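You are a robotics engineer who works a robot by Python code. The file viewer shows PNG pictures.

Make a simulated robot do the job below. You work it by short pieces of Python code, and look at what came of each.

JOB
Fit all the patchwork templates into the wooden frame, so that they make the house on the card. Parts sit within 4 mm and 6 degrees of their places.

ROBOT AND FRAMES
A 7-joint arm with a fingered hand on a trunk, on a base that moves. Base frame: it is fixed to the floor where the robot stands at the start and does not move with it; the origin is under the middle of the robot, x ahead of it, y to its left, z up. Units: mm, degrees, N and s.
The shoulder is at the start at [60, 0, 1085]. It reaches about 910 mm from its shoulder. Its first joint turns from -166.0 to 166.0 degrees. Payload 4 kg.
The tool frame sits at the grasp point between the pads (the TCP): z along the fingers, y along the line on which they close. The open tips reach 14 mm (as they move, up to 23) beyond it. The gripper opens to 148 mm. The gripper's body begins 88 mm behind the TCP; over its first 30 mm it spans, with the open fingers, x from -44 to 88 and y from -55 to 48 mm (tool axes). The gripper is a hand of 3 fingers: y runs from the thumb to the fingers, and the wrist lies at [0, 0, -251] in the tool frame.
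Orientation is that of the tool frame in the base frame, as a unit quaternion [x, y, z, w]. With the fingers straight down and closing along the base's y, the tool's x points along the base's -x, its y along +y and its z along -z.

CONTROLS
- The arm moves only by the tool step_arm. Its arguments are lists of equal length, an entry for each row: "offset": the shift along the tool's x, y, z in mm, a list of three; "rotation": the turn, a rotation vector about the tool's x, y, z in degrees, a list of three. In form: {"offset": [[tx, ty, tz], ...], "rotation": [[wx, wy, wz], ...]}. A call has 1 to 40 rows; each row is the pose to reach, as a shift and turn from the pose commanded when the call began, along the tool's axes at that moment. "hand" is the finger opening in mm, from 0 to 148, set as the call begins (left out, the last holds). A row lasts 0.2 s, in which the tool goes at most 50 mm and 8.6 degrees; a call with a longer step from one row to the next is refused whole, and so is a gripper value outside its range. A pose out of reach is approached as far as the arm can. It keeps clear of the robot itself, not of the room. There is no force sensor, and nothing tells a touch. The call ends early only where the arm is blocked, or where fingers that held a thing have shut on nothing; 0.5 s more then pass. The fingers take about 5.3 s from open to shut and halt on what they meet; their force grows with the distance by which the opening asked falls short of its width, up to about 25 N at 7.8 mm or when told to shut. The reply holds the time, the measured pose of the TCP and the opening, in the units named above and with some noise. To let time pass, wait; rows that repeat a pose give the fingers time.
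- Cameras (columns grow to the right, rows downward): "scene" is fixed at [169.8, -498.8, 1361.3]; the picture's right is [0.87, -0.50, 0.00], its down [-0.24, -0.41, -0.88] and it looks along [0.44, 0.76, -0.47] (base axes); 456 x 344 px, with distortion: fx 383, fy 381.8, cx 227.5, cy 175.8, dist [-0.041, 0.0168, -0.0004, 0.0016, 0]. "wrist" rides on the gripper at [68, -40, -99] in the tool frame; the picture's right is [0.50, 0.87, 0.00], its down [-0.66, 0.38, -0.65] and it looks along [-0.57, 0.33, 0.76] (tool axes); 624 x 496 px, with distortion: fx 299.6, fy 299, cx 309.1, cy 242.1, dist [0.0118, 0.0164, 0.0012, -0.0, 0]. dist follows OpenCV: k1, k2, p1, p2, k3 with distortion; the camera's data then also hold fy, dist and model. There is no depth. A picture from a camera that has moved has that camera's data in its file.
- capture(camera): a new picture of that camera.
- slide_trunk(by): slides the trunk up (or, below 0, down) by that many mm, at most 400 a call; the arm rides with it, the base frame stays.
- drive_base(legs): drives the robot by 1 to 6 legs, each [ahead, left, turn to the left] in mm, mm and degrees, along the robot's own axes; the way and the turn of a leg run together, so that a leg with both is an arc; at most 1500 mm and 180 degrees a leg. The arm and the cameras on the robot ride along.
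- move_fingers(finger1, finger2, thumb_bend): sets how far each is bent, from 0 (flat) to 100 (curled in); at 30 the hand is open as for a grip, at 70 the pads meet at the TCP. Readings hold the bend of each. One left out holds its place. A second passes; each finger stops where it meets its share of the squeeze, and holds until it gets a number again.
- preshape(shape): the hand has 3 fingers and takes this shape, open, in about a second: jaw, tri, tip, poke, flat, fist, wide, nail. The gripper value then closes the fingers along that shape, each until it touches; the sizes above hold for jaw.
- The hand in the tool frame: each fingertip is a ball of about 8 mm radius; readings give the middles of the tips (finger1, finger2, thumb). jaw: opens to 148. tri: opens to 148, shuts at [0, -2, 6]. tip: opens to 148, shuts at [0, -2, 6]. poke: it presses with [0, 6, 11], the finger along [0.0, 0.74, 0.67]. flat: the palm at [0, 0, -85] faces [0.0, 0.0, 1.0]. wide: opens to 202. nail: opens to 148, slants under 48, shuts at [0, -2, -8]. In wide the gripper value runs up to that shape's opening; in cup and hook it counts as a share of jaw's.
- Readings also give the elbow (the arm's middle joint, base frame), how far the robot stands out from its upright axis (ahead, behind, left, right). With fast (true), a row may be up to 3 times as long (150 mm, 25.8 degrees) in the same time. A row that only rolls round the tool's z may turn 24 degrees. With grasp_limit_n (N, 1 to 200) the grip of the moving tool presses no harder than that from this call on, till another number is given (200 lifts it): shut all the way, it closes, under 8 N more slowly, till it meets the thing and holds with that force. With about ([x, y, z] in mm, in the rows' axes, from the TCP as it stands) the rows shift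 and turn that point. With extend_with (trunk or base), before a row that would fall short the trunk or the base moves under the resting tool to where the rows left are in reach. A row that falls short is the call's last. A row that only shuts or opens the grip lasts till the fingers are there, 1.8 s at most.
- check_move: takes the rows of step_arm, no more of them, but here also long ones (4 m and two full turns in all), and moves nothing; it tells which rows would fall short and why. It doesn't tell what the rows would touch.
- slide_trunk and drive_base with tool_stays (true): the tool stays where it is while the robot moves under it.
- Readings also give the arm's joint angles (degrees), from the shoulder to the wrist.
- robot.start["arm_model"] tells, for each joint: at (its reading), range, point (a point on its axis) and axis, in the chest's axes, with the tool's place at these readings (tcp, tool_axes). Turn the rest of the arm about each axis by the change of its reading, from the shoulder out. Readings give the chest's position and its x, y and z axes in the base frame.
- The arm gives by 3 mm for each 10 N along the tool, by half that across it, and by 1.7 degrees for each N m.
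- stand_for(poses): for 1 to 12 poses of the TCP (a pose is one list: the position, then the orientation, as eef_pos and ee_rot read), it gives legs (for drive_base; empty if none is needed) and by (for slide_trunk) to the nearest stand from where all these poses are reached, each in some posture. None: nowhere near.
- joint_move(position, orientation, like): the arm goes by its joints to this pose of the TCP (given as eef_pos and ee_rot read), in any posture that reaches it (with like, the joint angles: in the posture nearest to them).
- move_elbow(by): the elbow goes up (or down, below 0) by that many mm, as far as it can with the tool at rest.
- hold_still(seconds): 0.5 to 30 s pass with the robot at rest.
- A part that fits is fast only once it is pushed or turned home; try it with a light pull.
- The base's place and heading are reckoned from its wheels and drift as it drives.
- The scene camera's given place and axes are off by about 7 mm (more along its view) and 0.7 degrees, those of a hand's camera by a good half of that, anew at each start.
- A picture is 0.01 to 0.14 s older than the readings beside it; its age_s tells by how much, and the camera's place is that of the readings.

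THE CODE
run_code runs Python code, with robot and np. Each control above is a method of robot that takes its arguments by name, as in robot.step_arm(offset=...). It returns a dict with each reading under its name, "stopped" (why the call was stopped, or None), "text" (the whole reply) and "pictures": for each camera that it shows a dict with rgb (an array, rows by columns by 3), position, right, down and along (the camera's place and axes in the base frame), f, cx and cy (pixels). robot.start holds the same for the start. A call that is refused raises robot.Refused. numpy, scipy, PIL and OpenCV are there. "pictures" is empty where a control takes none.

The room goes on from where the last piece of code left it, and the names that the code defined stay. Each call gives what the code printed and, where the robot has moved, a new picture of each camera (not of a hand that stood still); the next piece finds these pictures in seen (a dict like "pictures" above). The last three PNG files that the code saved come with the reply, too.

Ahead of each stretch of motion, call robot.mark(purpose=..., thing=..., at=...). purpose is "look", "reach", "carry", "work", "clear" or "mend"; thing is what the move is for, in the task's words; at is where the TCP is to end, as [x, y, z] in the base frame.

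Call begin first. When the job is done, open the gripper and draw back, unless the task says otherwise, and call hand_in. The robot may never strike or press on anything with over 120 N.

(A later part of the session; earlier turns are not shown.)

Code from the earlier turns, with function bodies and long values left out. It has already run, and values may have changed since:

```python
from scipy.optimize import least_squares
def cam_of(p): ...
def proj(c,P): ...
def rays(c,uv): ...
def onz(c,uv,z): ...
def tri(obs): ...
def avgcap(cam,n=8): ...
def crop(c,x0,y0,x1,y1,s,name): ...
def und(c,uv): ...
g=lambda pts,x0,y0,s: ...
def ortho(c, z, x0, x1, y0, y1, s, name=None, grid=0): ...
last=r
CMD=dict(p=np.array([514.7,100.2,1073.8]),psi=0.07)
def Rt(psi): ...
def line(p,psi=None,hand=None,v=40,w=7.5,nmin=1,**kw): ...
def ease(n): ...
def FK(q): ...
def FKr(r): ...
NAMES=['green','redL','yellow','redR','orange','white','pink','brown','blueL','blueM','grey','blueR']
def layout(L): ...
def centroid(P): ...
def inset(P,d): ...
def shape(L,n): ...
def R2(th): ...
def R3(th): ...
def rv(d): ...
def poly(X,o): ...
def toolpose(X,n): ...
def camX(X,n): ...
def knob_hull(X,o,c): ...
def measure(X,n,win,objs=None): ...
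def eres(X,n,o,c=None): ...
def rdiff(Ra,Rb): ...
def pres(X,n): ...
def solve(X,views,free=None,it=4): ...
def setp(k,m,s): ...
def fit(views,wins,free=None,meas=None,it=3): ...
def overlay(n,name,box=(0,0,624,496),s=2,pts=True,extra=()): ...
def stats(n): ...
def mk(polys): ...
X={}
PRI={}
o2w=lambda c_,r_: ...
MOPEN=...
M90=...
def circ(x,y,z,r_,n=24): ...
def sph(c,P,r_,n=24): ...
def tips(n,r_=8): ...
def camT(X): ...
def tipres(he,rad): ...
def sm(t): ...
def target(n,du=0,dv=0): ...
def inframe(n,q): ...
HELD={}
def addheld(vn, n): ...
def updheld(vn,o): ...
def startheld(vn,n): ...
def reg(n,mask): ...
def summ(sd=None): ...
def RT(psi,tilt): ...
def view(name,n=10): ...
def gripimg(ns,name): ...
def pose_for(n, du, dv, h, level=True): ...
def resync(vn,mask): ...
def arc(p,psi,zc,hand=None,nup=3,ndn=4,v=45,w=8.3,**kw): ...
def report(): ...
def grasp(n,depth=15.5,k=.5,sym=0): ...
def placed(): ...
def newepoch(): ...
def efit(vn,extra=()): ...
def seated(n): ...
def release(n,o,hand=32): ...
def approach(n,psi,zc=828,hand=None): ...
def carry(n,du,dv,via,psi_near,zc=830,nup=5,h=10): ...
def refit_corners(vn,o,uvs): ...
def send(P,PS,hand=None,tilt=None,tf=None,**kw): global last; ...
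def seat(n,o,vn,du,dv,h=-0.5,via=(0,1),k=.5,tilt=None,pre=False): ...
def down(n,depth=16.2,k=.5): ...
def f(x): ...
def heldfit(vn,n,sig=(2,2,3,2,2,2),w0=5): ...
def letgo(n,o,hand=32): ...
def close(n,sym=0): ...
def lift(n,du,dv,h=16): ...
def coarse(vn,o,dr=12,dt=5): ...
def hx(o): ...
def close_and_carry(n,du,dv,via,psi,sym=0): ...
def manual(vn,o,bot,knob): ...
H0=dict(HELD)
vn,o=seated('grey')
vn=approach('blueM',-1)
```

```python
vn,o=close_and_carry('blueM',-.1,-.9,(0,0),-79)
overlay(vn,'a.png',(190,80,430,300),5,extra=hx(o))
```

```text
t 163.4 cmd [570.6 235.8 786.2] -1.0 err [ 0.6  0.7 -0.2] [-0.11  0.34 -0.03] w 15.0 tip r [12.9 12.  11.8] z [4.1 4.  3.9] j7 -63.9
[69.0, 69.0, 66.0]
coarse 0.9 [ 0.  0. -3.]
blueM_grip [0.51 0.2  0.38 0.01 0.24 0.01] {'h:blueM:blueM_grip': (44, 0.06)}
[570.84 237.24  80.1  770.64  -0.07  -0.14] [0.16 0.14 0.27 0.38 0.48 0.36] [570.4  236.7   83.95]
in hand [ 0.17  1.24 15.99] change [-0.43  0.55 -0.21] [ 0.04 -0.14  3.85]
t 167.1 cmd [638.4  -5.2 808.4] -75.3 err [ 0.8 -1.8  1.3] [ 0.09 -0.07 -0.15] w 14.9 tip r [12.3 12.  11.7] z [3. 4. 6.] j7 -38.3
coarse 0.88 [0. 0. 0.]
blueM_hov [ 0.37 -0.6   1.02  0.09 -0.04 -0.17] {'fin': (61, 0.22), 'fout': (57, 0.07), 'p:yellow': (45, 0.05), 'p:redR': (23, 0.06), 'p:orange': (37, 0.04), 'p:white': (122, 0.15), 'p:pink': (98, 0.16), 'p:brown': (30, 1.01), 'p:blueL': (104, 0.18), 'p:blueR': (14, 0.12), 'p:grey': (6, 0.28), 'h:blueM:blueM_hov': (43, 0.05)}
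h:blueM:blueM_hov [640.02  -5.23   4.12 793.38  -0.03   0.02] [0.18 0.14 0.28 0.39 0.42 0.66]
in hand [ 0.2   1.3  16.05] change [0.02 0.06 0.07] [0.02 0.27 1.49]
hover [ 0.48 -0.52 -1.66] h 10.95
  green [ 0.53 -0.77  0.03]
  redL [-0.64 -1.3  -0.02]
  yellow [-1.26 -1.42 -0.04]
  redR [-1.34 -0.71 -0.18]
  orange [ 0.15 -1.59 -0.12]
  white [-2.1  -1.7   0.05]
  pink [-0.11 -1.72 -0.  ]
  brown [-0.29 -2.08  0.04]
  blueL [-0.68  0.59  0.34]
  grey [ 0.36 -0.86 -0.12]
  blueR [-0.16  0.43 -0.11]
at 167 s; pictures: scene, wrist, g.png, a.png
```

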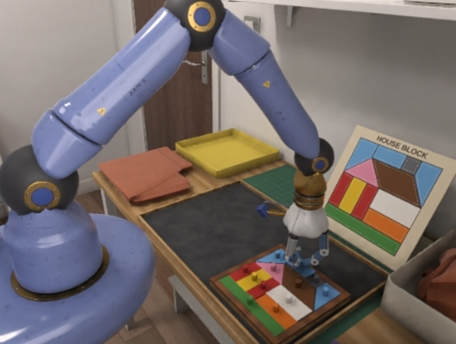

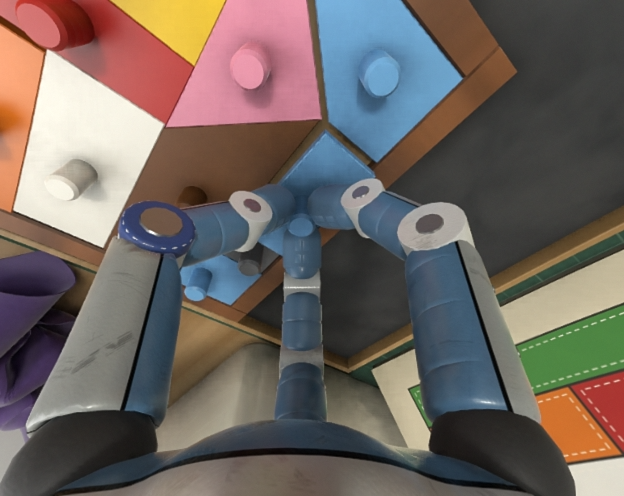

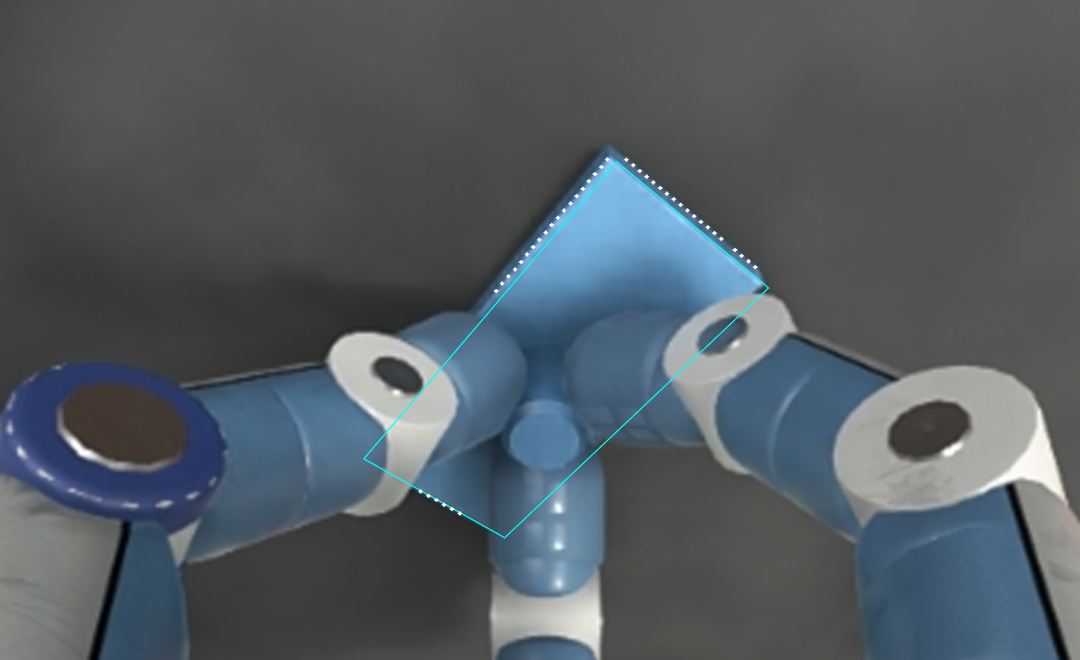

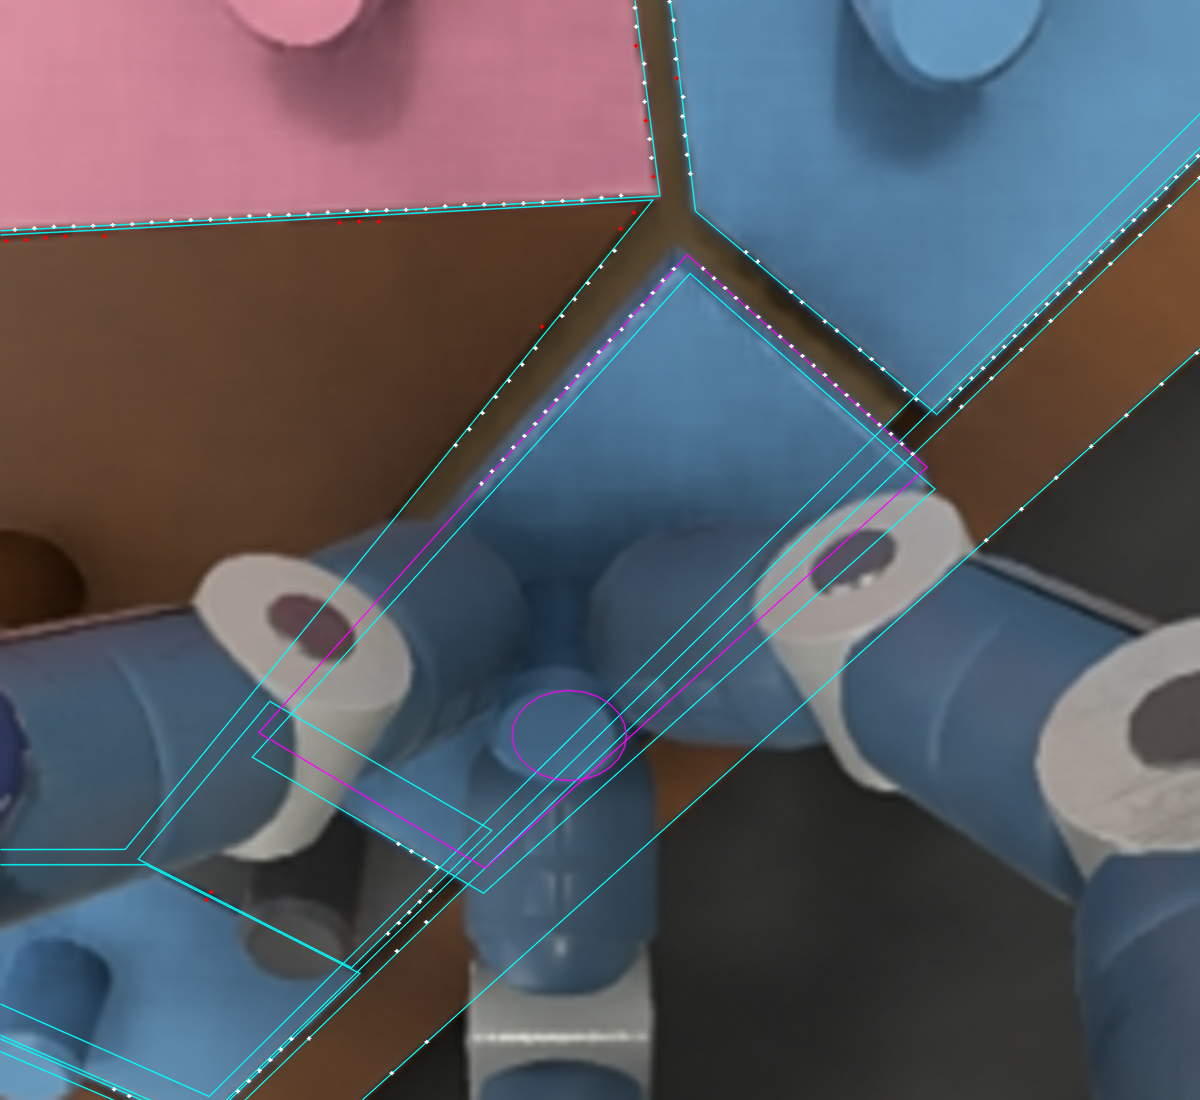

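```python
X[o][:2]+=R2(X['F'][2])@np.array([0,-1.05]);PRI[o]=(X[o].copy(),[.5,.5,1,.4,.7,.7]);sd=fit([vn],[1,1],free=[o]);stats(vn);updheld(vn,o);print(inframe('blueM',X[o]).round(2),sd[o].round(2))
overlay(vn,'a.png',(230,110,400,270),7,extra=hx(o))
```

```text
blueM_hov [ 0.37 -0.6   1.02  0.09 -0.04 -0.17] {'fin': (62, 0.22), 'fout': (57, 0.07), 'p:yellow': (45, 0.05), 'p:redR': (23, 0.06), 'p:orange': (37, 0.04), 'p:white': (122, 0.15), 'p:pink': (98, 0.16), 'p:brown': (8, 1.01), 'p:blueL': (108, 0.18), 'p:blueR': (14, 0.12), 'p:grey': (6, 0.28), 'h:blueM:blueM_hov': (43, 0.05)}
in hand [ 0.4   0.2  16.07] change [ 0.2  -1.11  0.02] [-0.03 -0.04 -0.15]
[ 0.45 -1.64 -1.51] [0.17 0.12 0.3  0.34 0.4  0.66]
at 167 s; pictures: a.png
```

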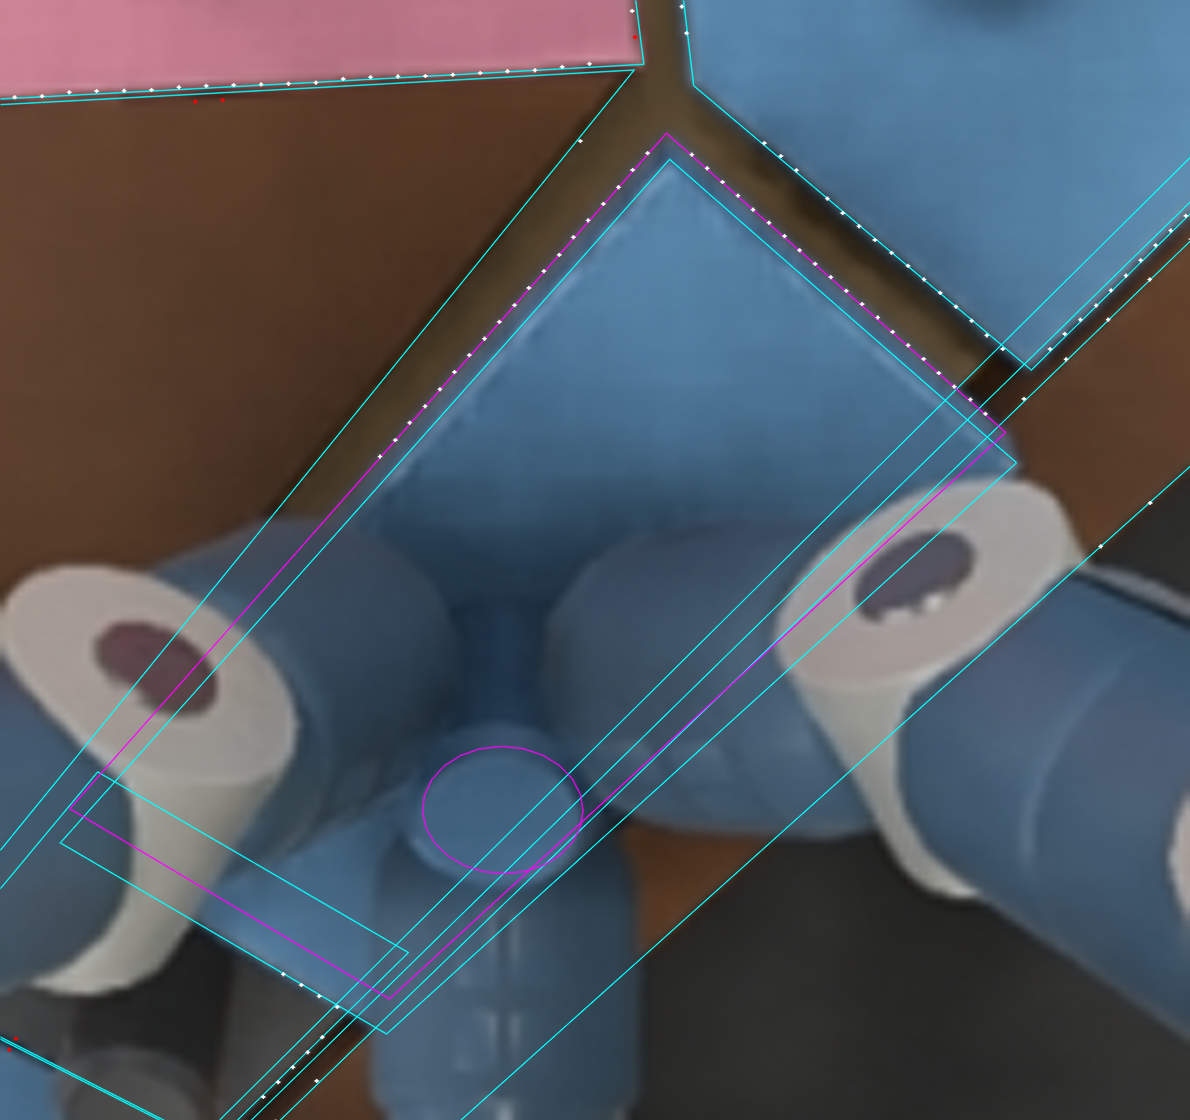

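```python
seat('blueM',o,vn,-.15,-.9,h=-.6,via=(0,0),k=.6)
vn,o=seated('blueM');overlay(vn,'a.png',(190,80,430,300),5,extra=hx(o)[1:],pts=False)
```

```text
t 168.7 cmd [639.3  -4.7 797.9] -73.9 err [-0.1 -0.1  0.7] [ 0.16  0.02 -0.04] w 14.9 tip r [12.3 12.  12.1] z [3. 4. 4.] j7 -39.6
coarse 0.88 [ 0.  -1.   1.5]
blueM_seat [0.15 0.06 0.61 0.1  0.05 0.04] {'fin': (63, 0.22), 'fout': (54, 0.08), 'p:yellow': (46, 0.05), 'p:redR': (24, 0.04), 'p:orange': (12, 0.02), 'p:white': (110, 0.17), 'p:pink': (98, 0.27), 'p:brown': (21, 0.16), 'p:blueL': (95, 0.08), 'p:blueR': (18, 0.09), 'p:grey': (8, 0.13), 'h:blueM:blueM_seat': (48, 0.07)}
h:blueM:blueM_seat [639.45  -4.32   6.11 782.58  -0.29   0.01] [0.23 0.16 0.47 0.4  0.46 0.67]
in hand [ 0.29  0.13 15.93] change [-0.11 -0.07 -0.14] [ 0.01 -0.24 -0.19]
SEAT [-0.49 -0.99  0.34] h 0.15 tilt [-0.29  0.01]
  green [ 0.53 -0.77  0.03]
  redL [-0.64 -1.3  -0.02]
  yellow [-1.22 -1.38 -0.1 ]
  redR [-1.3  -0.71 -0.22]
  orange [ 0.15 -1.6  -0.1 ]
  white [-1.94 -1.73  0.05]
  pink [-0.02 -1.77  0.1 ]
  brown [-0.05 -1.84 -0.19]
  blueL [-0.69  0.65  0.06]
  grey [ 0.34 -0.77 -0.17]
  blueR [ 0.05  0.51 -0.12]
at 169 s; pictures: scene, wrist, a.png
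```

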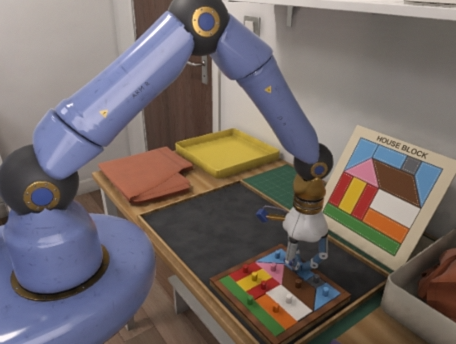

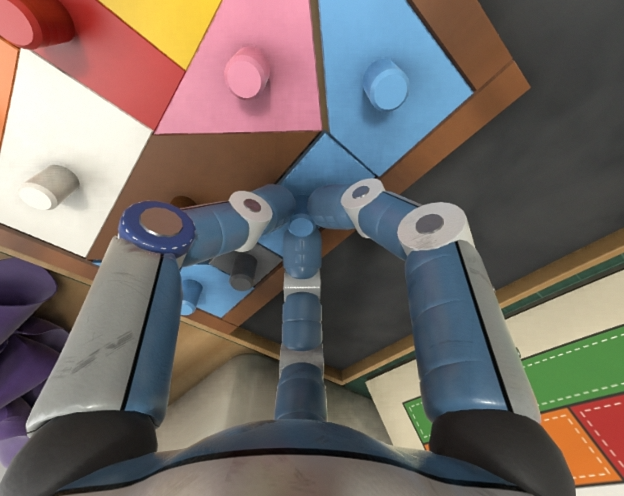

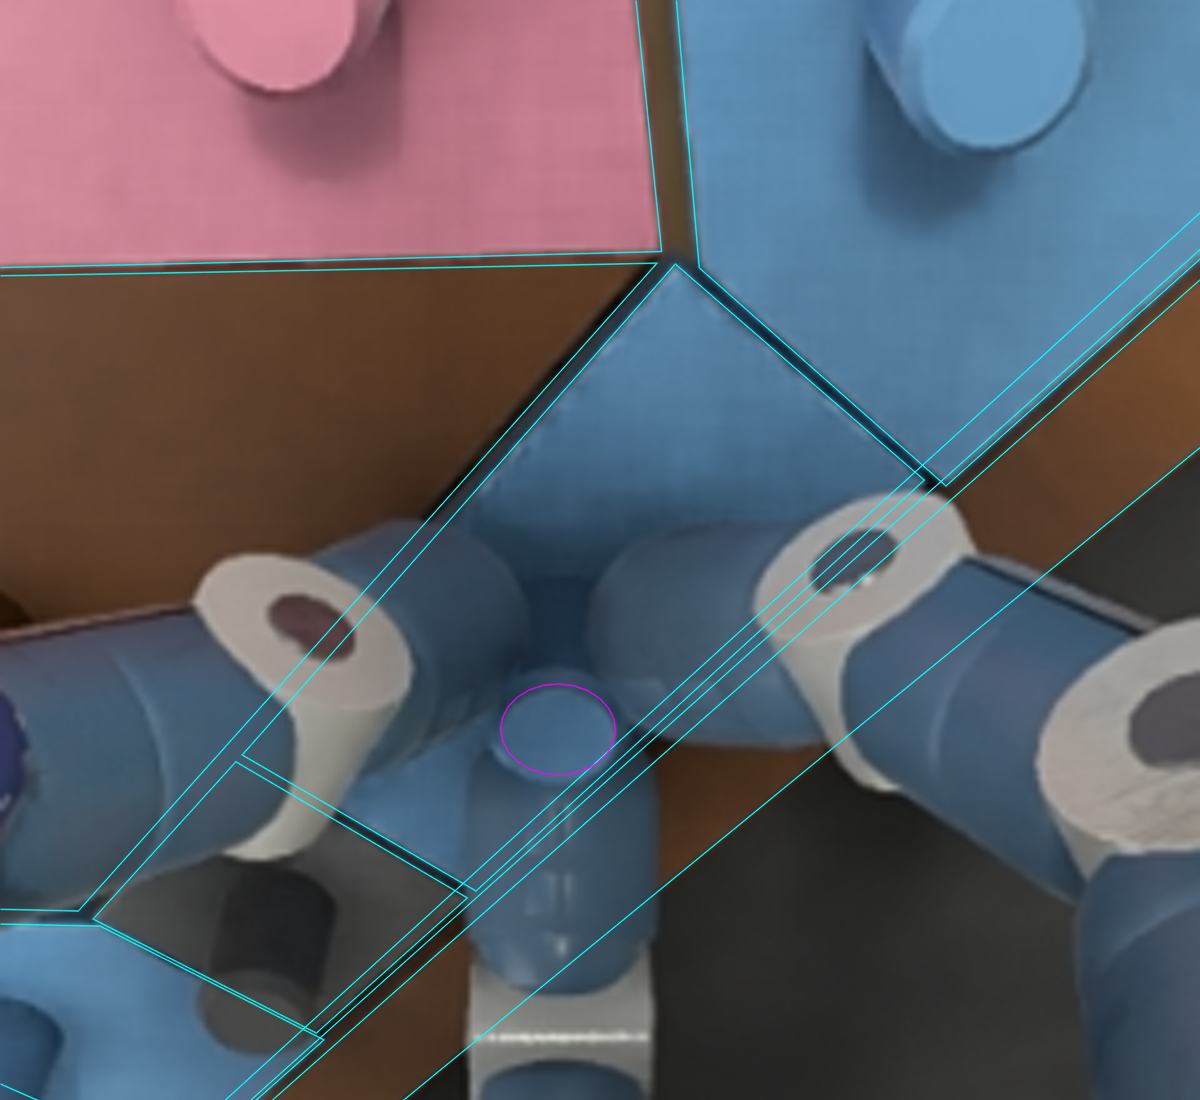

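```python
letgo('blueM',o)
assert np.abs(inframe('blueM',X['p:blueM'])).max()<3.5
robot.mark(purpose="clear",thing="patchwork templates",at=[520,40,965])
p0=CMD['p'].copy();p1=np.array([520,40,965.]);s=ease(14)
send([np.r_[p0[:2]+(p1-p0)[:2]*k**1.6,p0[2]+(p1-p0)[2]*(1-(1-k)**1.6)] for k in s],[CMD['psi']]*14,hand=148)
V=view('final',16);reg('final',MOPEN if last['width']>140 else np.maximum(MOPEN,M90));newepoch()
fit(['final'],[4,2],free=['v:final']);efit('final');stats('final');report()
overlay('final','a.png',(130,10,490,310),4,pts=False,extra=[circ(*X['p:'+n][:2],X['Z'][0]+X['Z'][3]+16.5,5) for n in NAMES])
ortho(camX(X,'final'),X['Z'][0]+12,440,700,-155,105,4.5,'b.png')
```

```text
t 171.3 cmd [639.3  -4.7 815.9] -73.9 err [-0.1  0.1  0.3] [ 0.25 -0.05 -0.04] w 30.7 tip r [23.5 22.7 23.5] z [5.8 5.  6. ] j7 -39.1
blueM_rel [-0.48  0.27  0.02  0.16 -0.07  0.09] {'fin': (62, 0.37), 'fout': (59, 0.06), 'p:yellow': (42, 0.03), 'p:redR': (23, 0.04), 'p:orange': (41, 0.05), 'p:white': (108, 0.12), 'p:pink': (98, 0.15), 'p:brown': (35, 0.43), 'p:blueL': (110, 0.13), 'p:blueR': (18, 0.03), 'p:grey': (15, 0.07), 'p:blueM': (59, 0.19)}
  green [ 0.53 -0.77  0.03]
  redL [-0.64 -1.3  -0.02]
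  yellow [-1.05 -1.54 -0.21]
  redR [-1.08 -0.71 -0.34]
  orange [ 0.45 -1.68  0.  ]
  white [-1.8  -1.8   0.14]
  pink [ 0.16 -1.87  0.11]
  brown [ 0.26 -2.14  0.37]
  blueL [-0.59  0.6   0.09]
  blueM [-0.29 -0.91  0.57]
  grey [ 0.4  -0.74 -0.18]
  blueR [ 0.22  0.58 -0.16]
t 174.4 cmd [520.  40. 965.] -73.9 err [-0.4 -0.4  0.4] [ 0.18 -0.14 -0.04] w 147.1 tip r [82.4 81.4 82.9] z [5.7 6.  5.9] j7 -27.9
final [-0.35  0.3   0.54  0.15 -0.16  0.08] {'fin': (47, 0.39), 'fout': (116, 0.06), 'p:green': (75, 0.09), 'p:redL': (28, 0.15), 'p:yellow': (58, 0.12), 'p:redR': (12, 0.1), 'p:orange': (38, 0.3), 'p:white': (57, 0.11), 'p:pink': (51, 0.1), 'p:brown': (38, 0.23), 'p:blueL': (59, 0.1), 'p:blueR': (35, 0.1), 'p:grey': (12, 0.2), 'p:blueM': (37, 0.18)}
  green [ 0.55 -0.62  0.05]
  redL [-0.43 -1.3   0.02]
  yellow [-0.95 -1.47 -0.1 ]
  redR [-1.25 -0.71 -0.46]
  orange [ 0.37 -1.5  -0.02]
  white [-1.79 -1.64  0.1 ]
  pink [ 0.18 -1.65  0.1 ]
  brown [ 0.1  -2.45  0.22]
  blueL [-0.64  0.69  0.24]
  blueM [-0.3  -0.76  0.52]
  grey [ 0.42 -0.79 -0.18]
  blueR [ 0.08  0.45 -0.3 ]
at 174 s; pictures: scene, wrist, r.png, a.png, b.png
```

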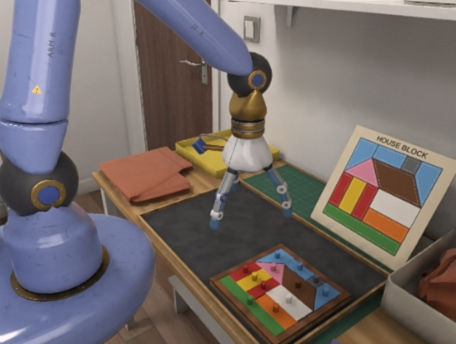

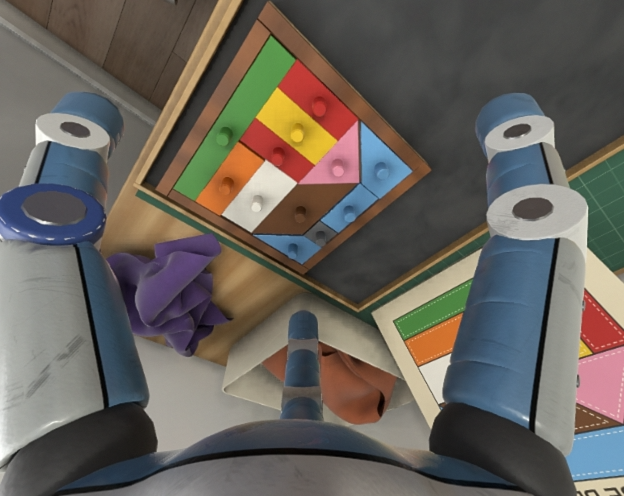

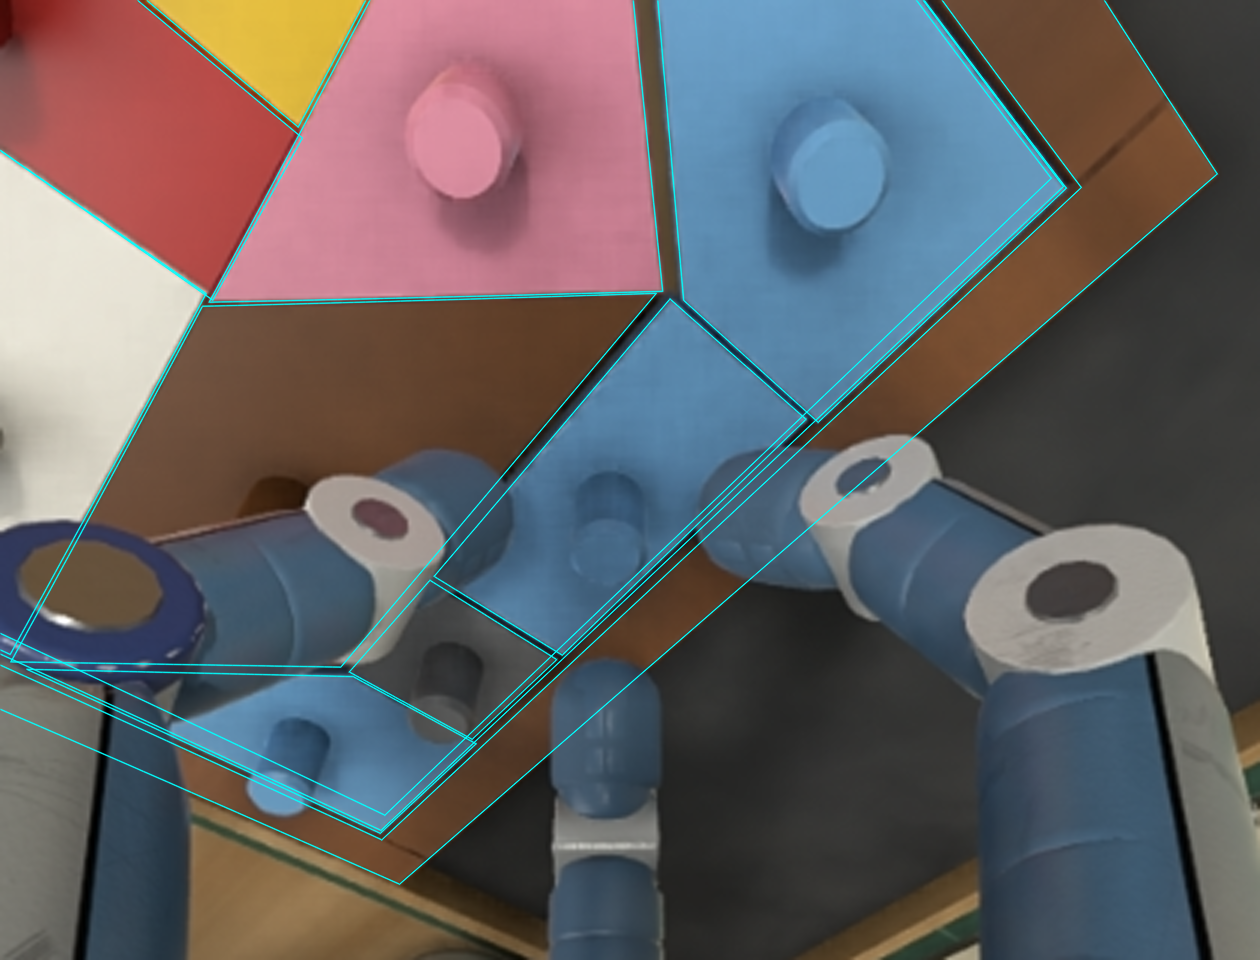

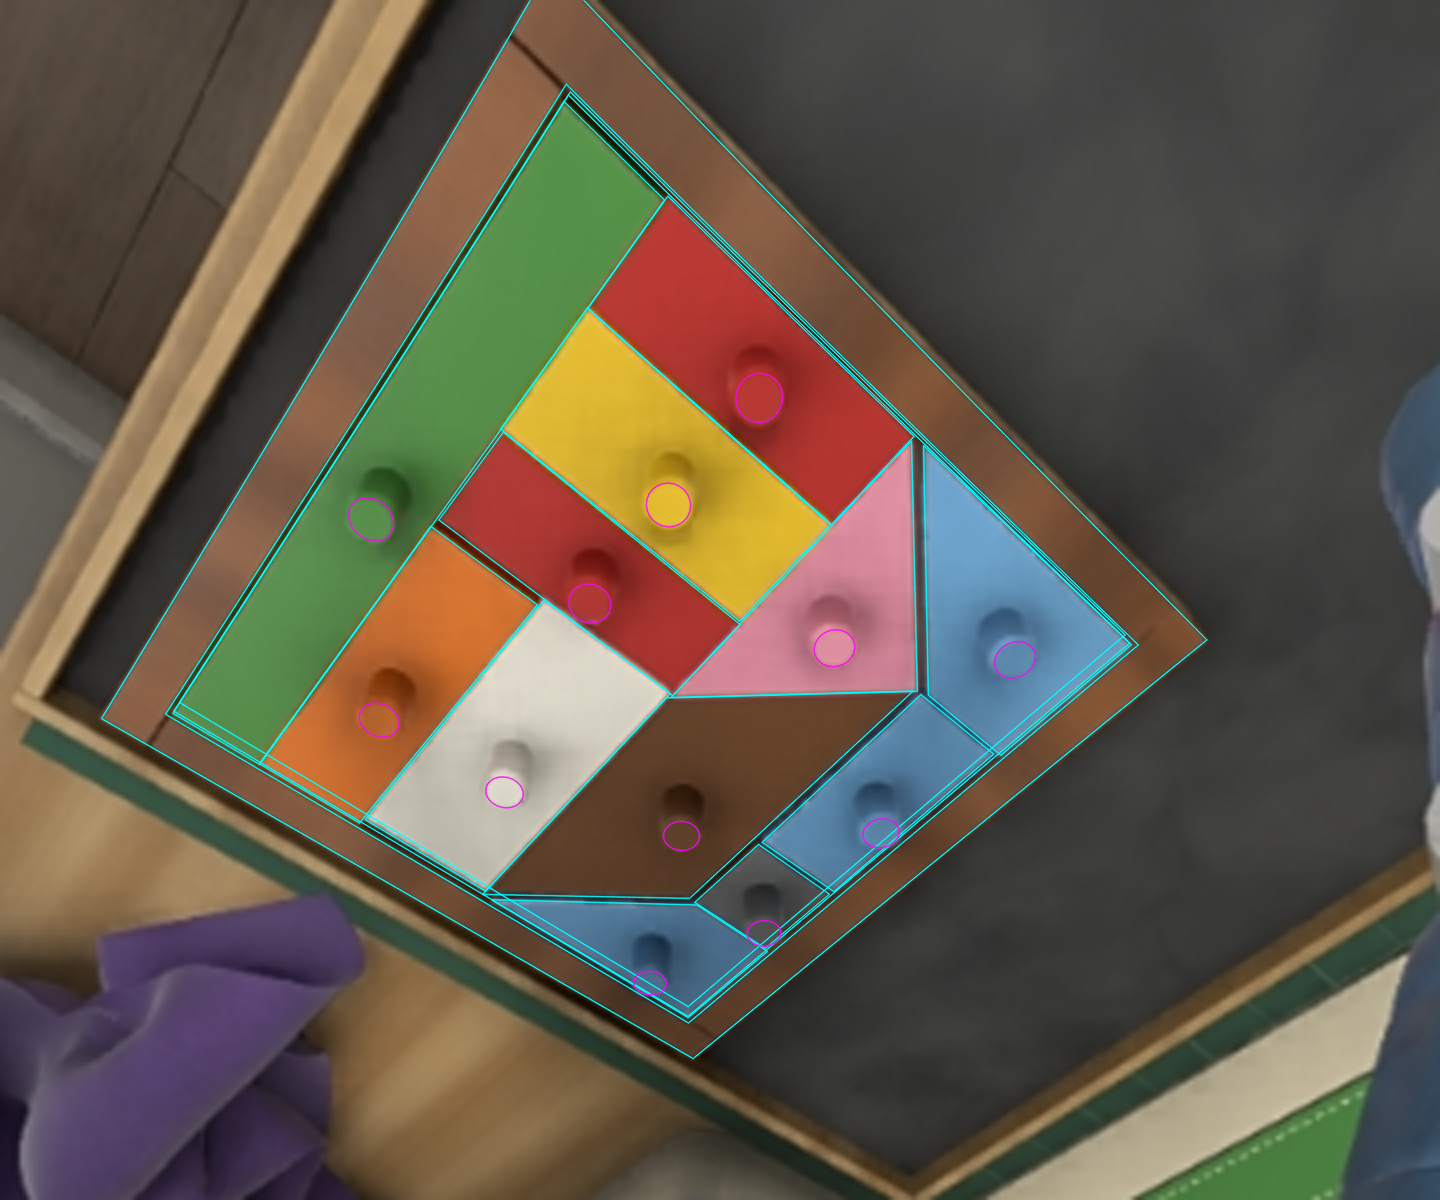

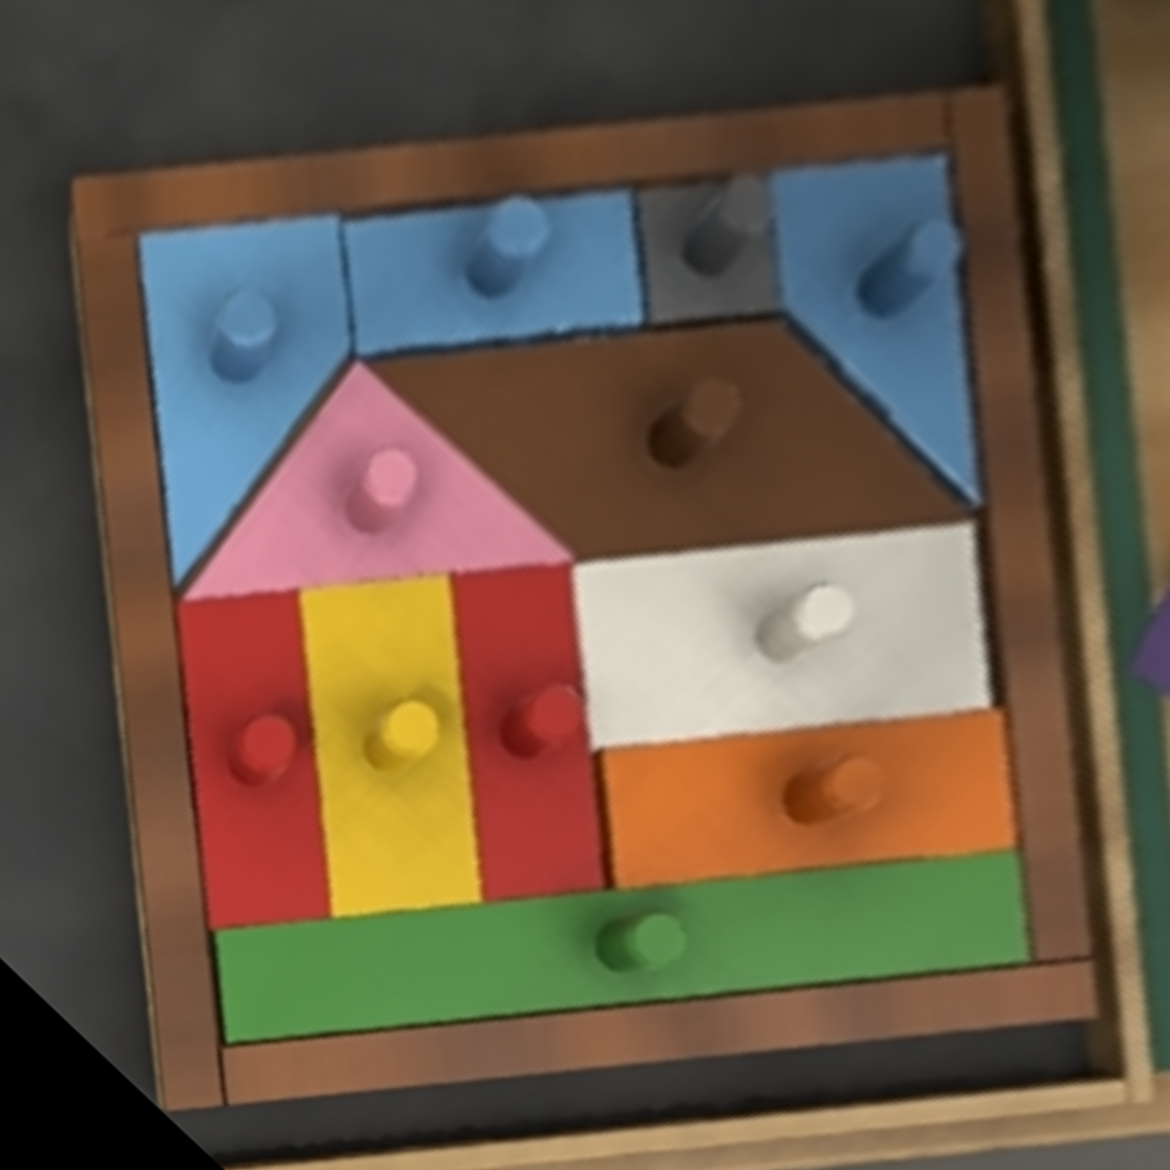

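Request:
hand_in()

```text
Handed in.
```

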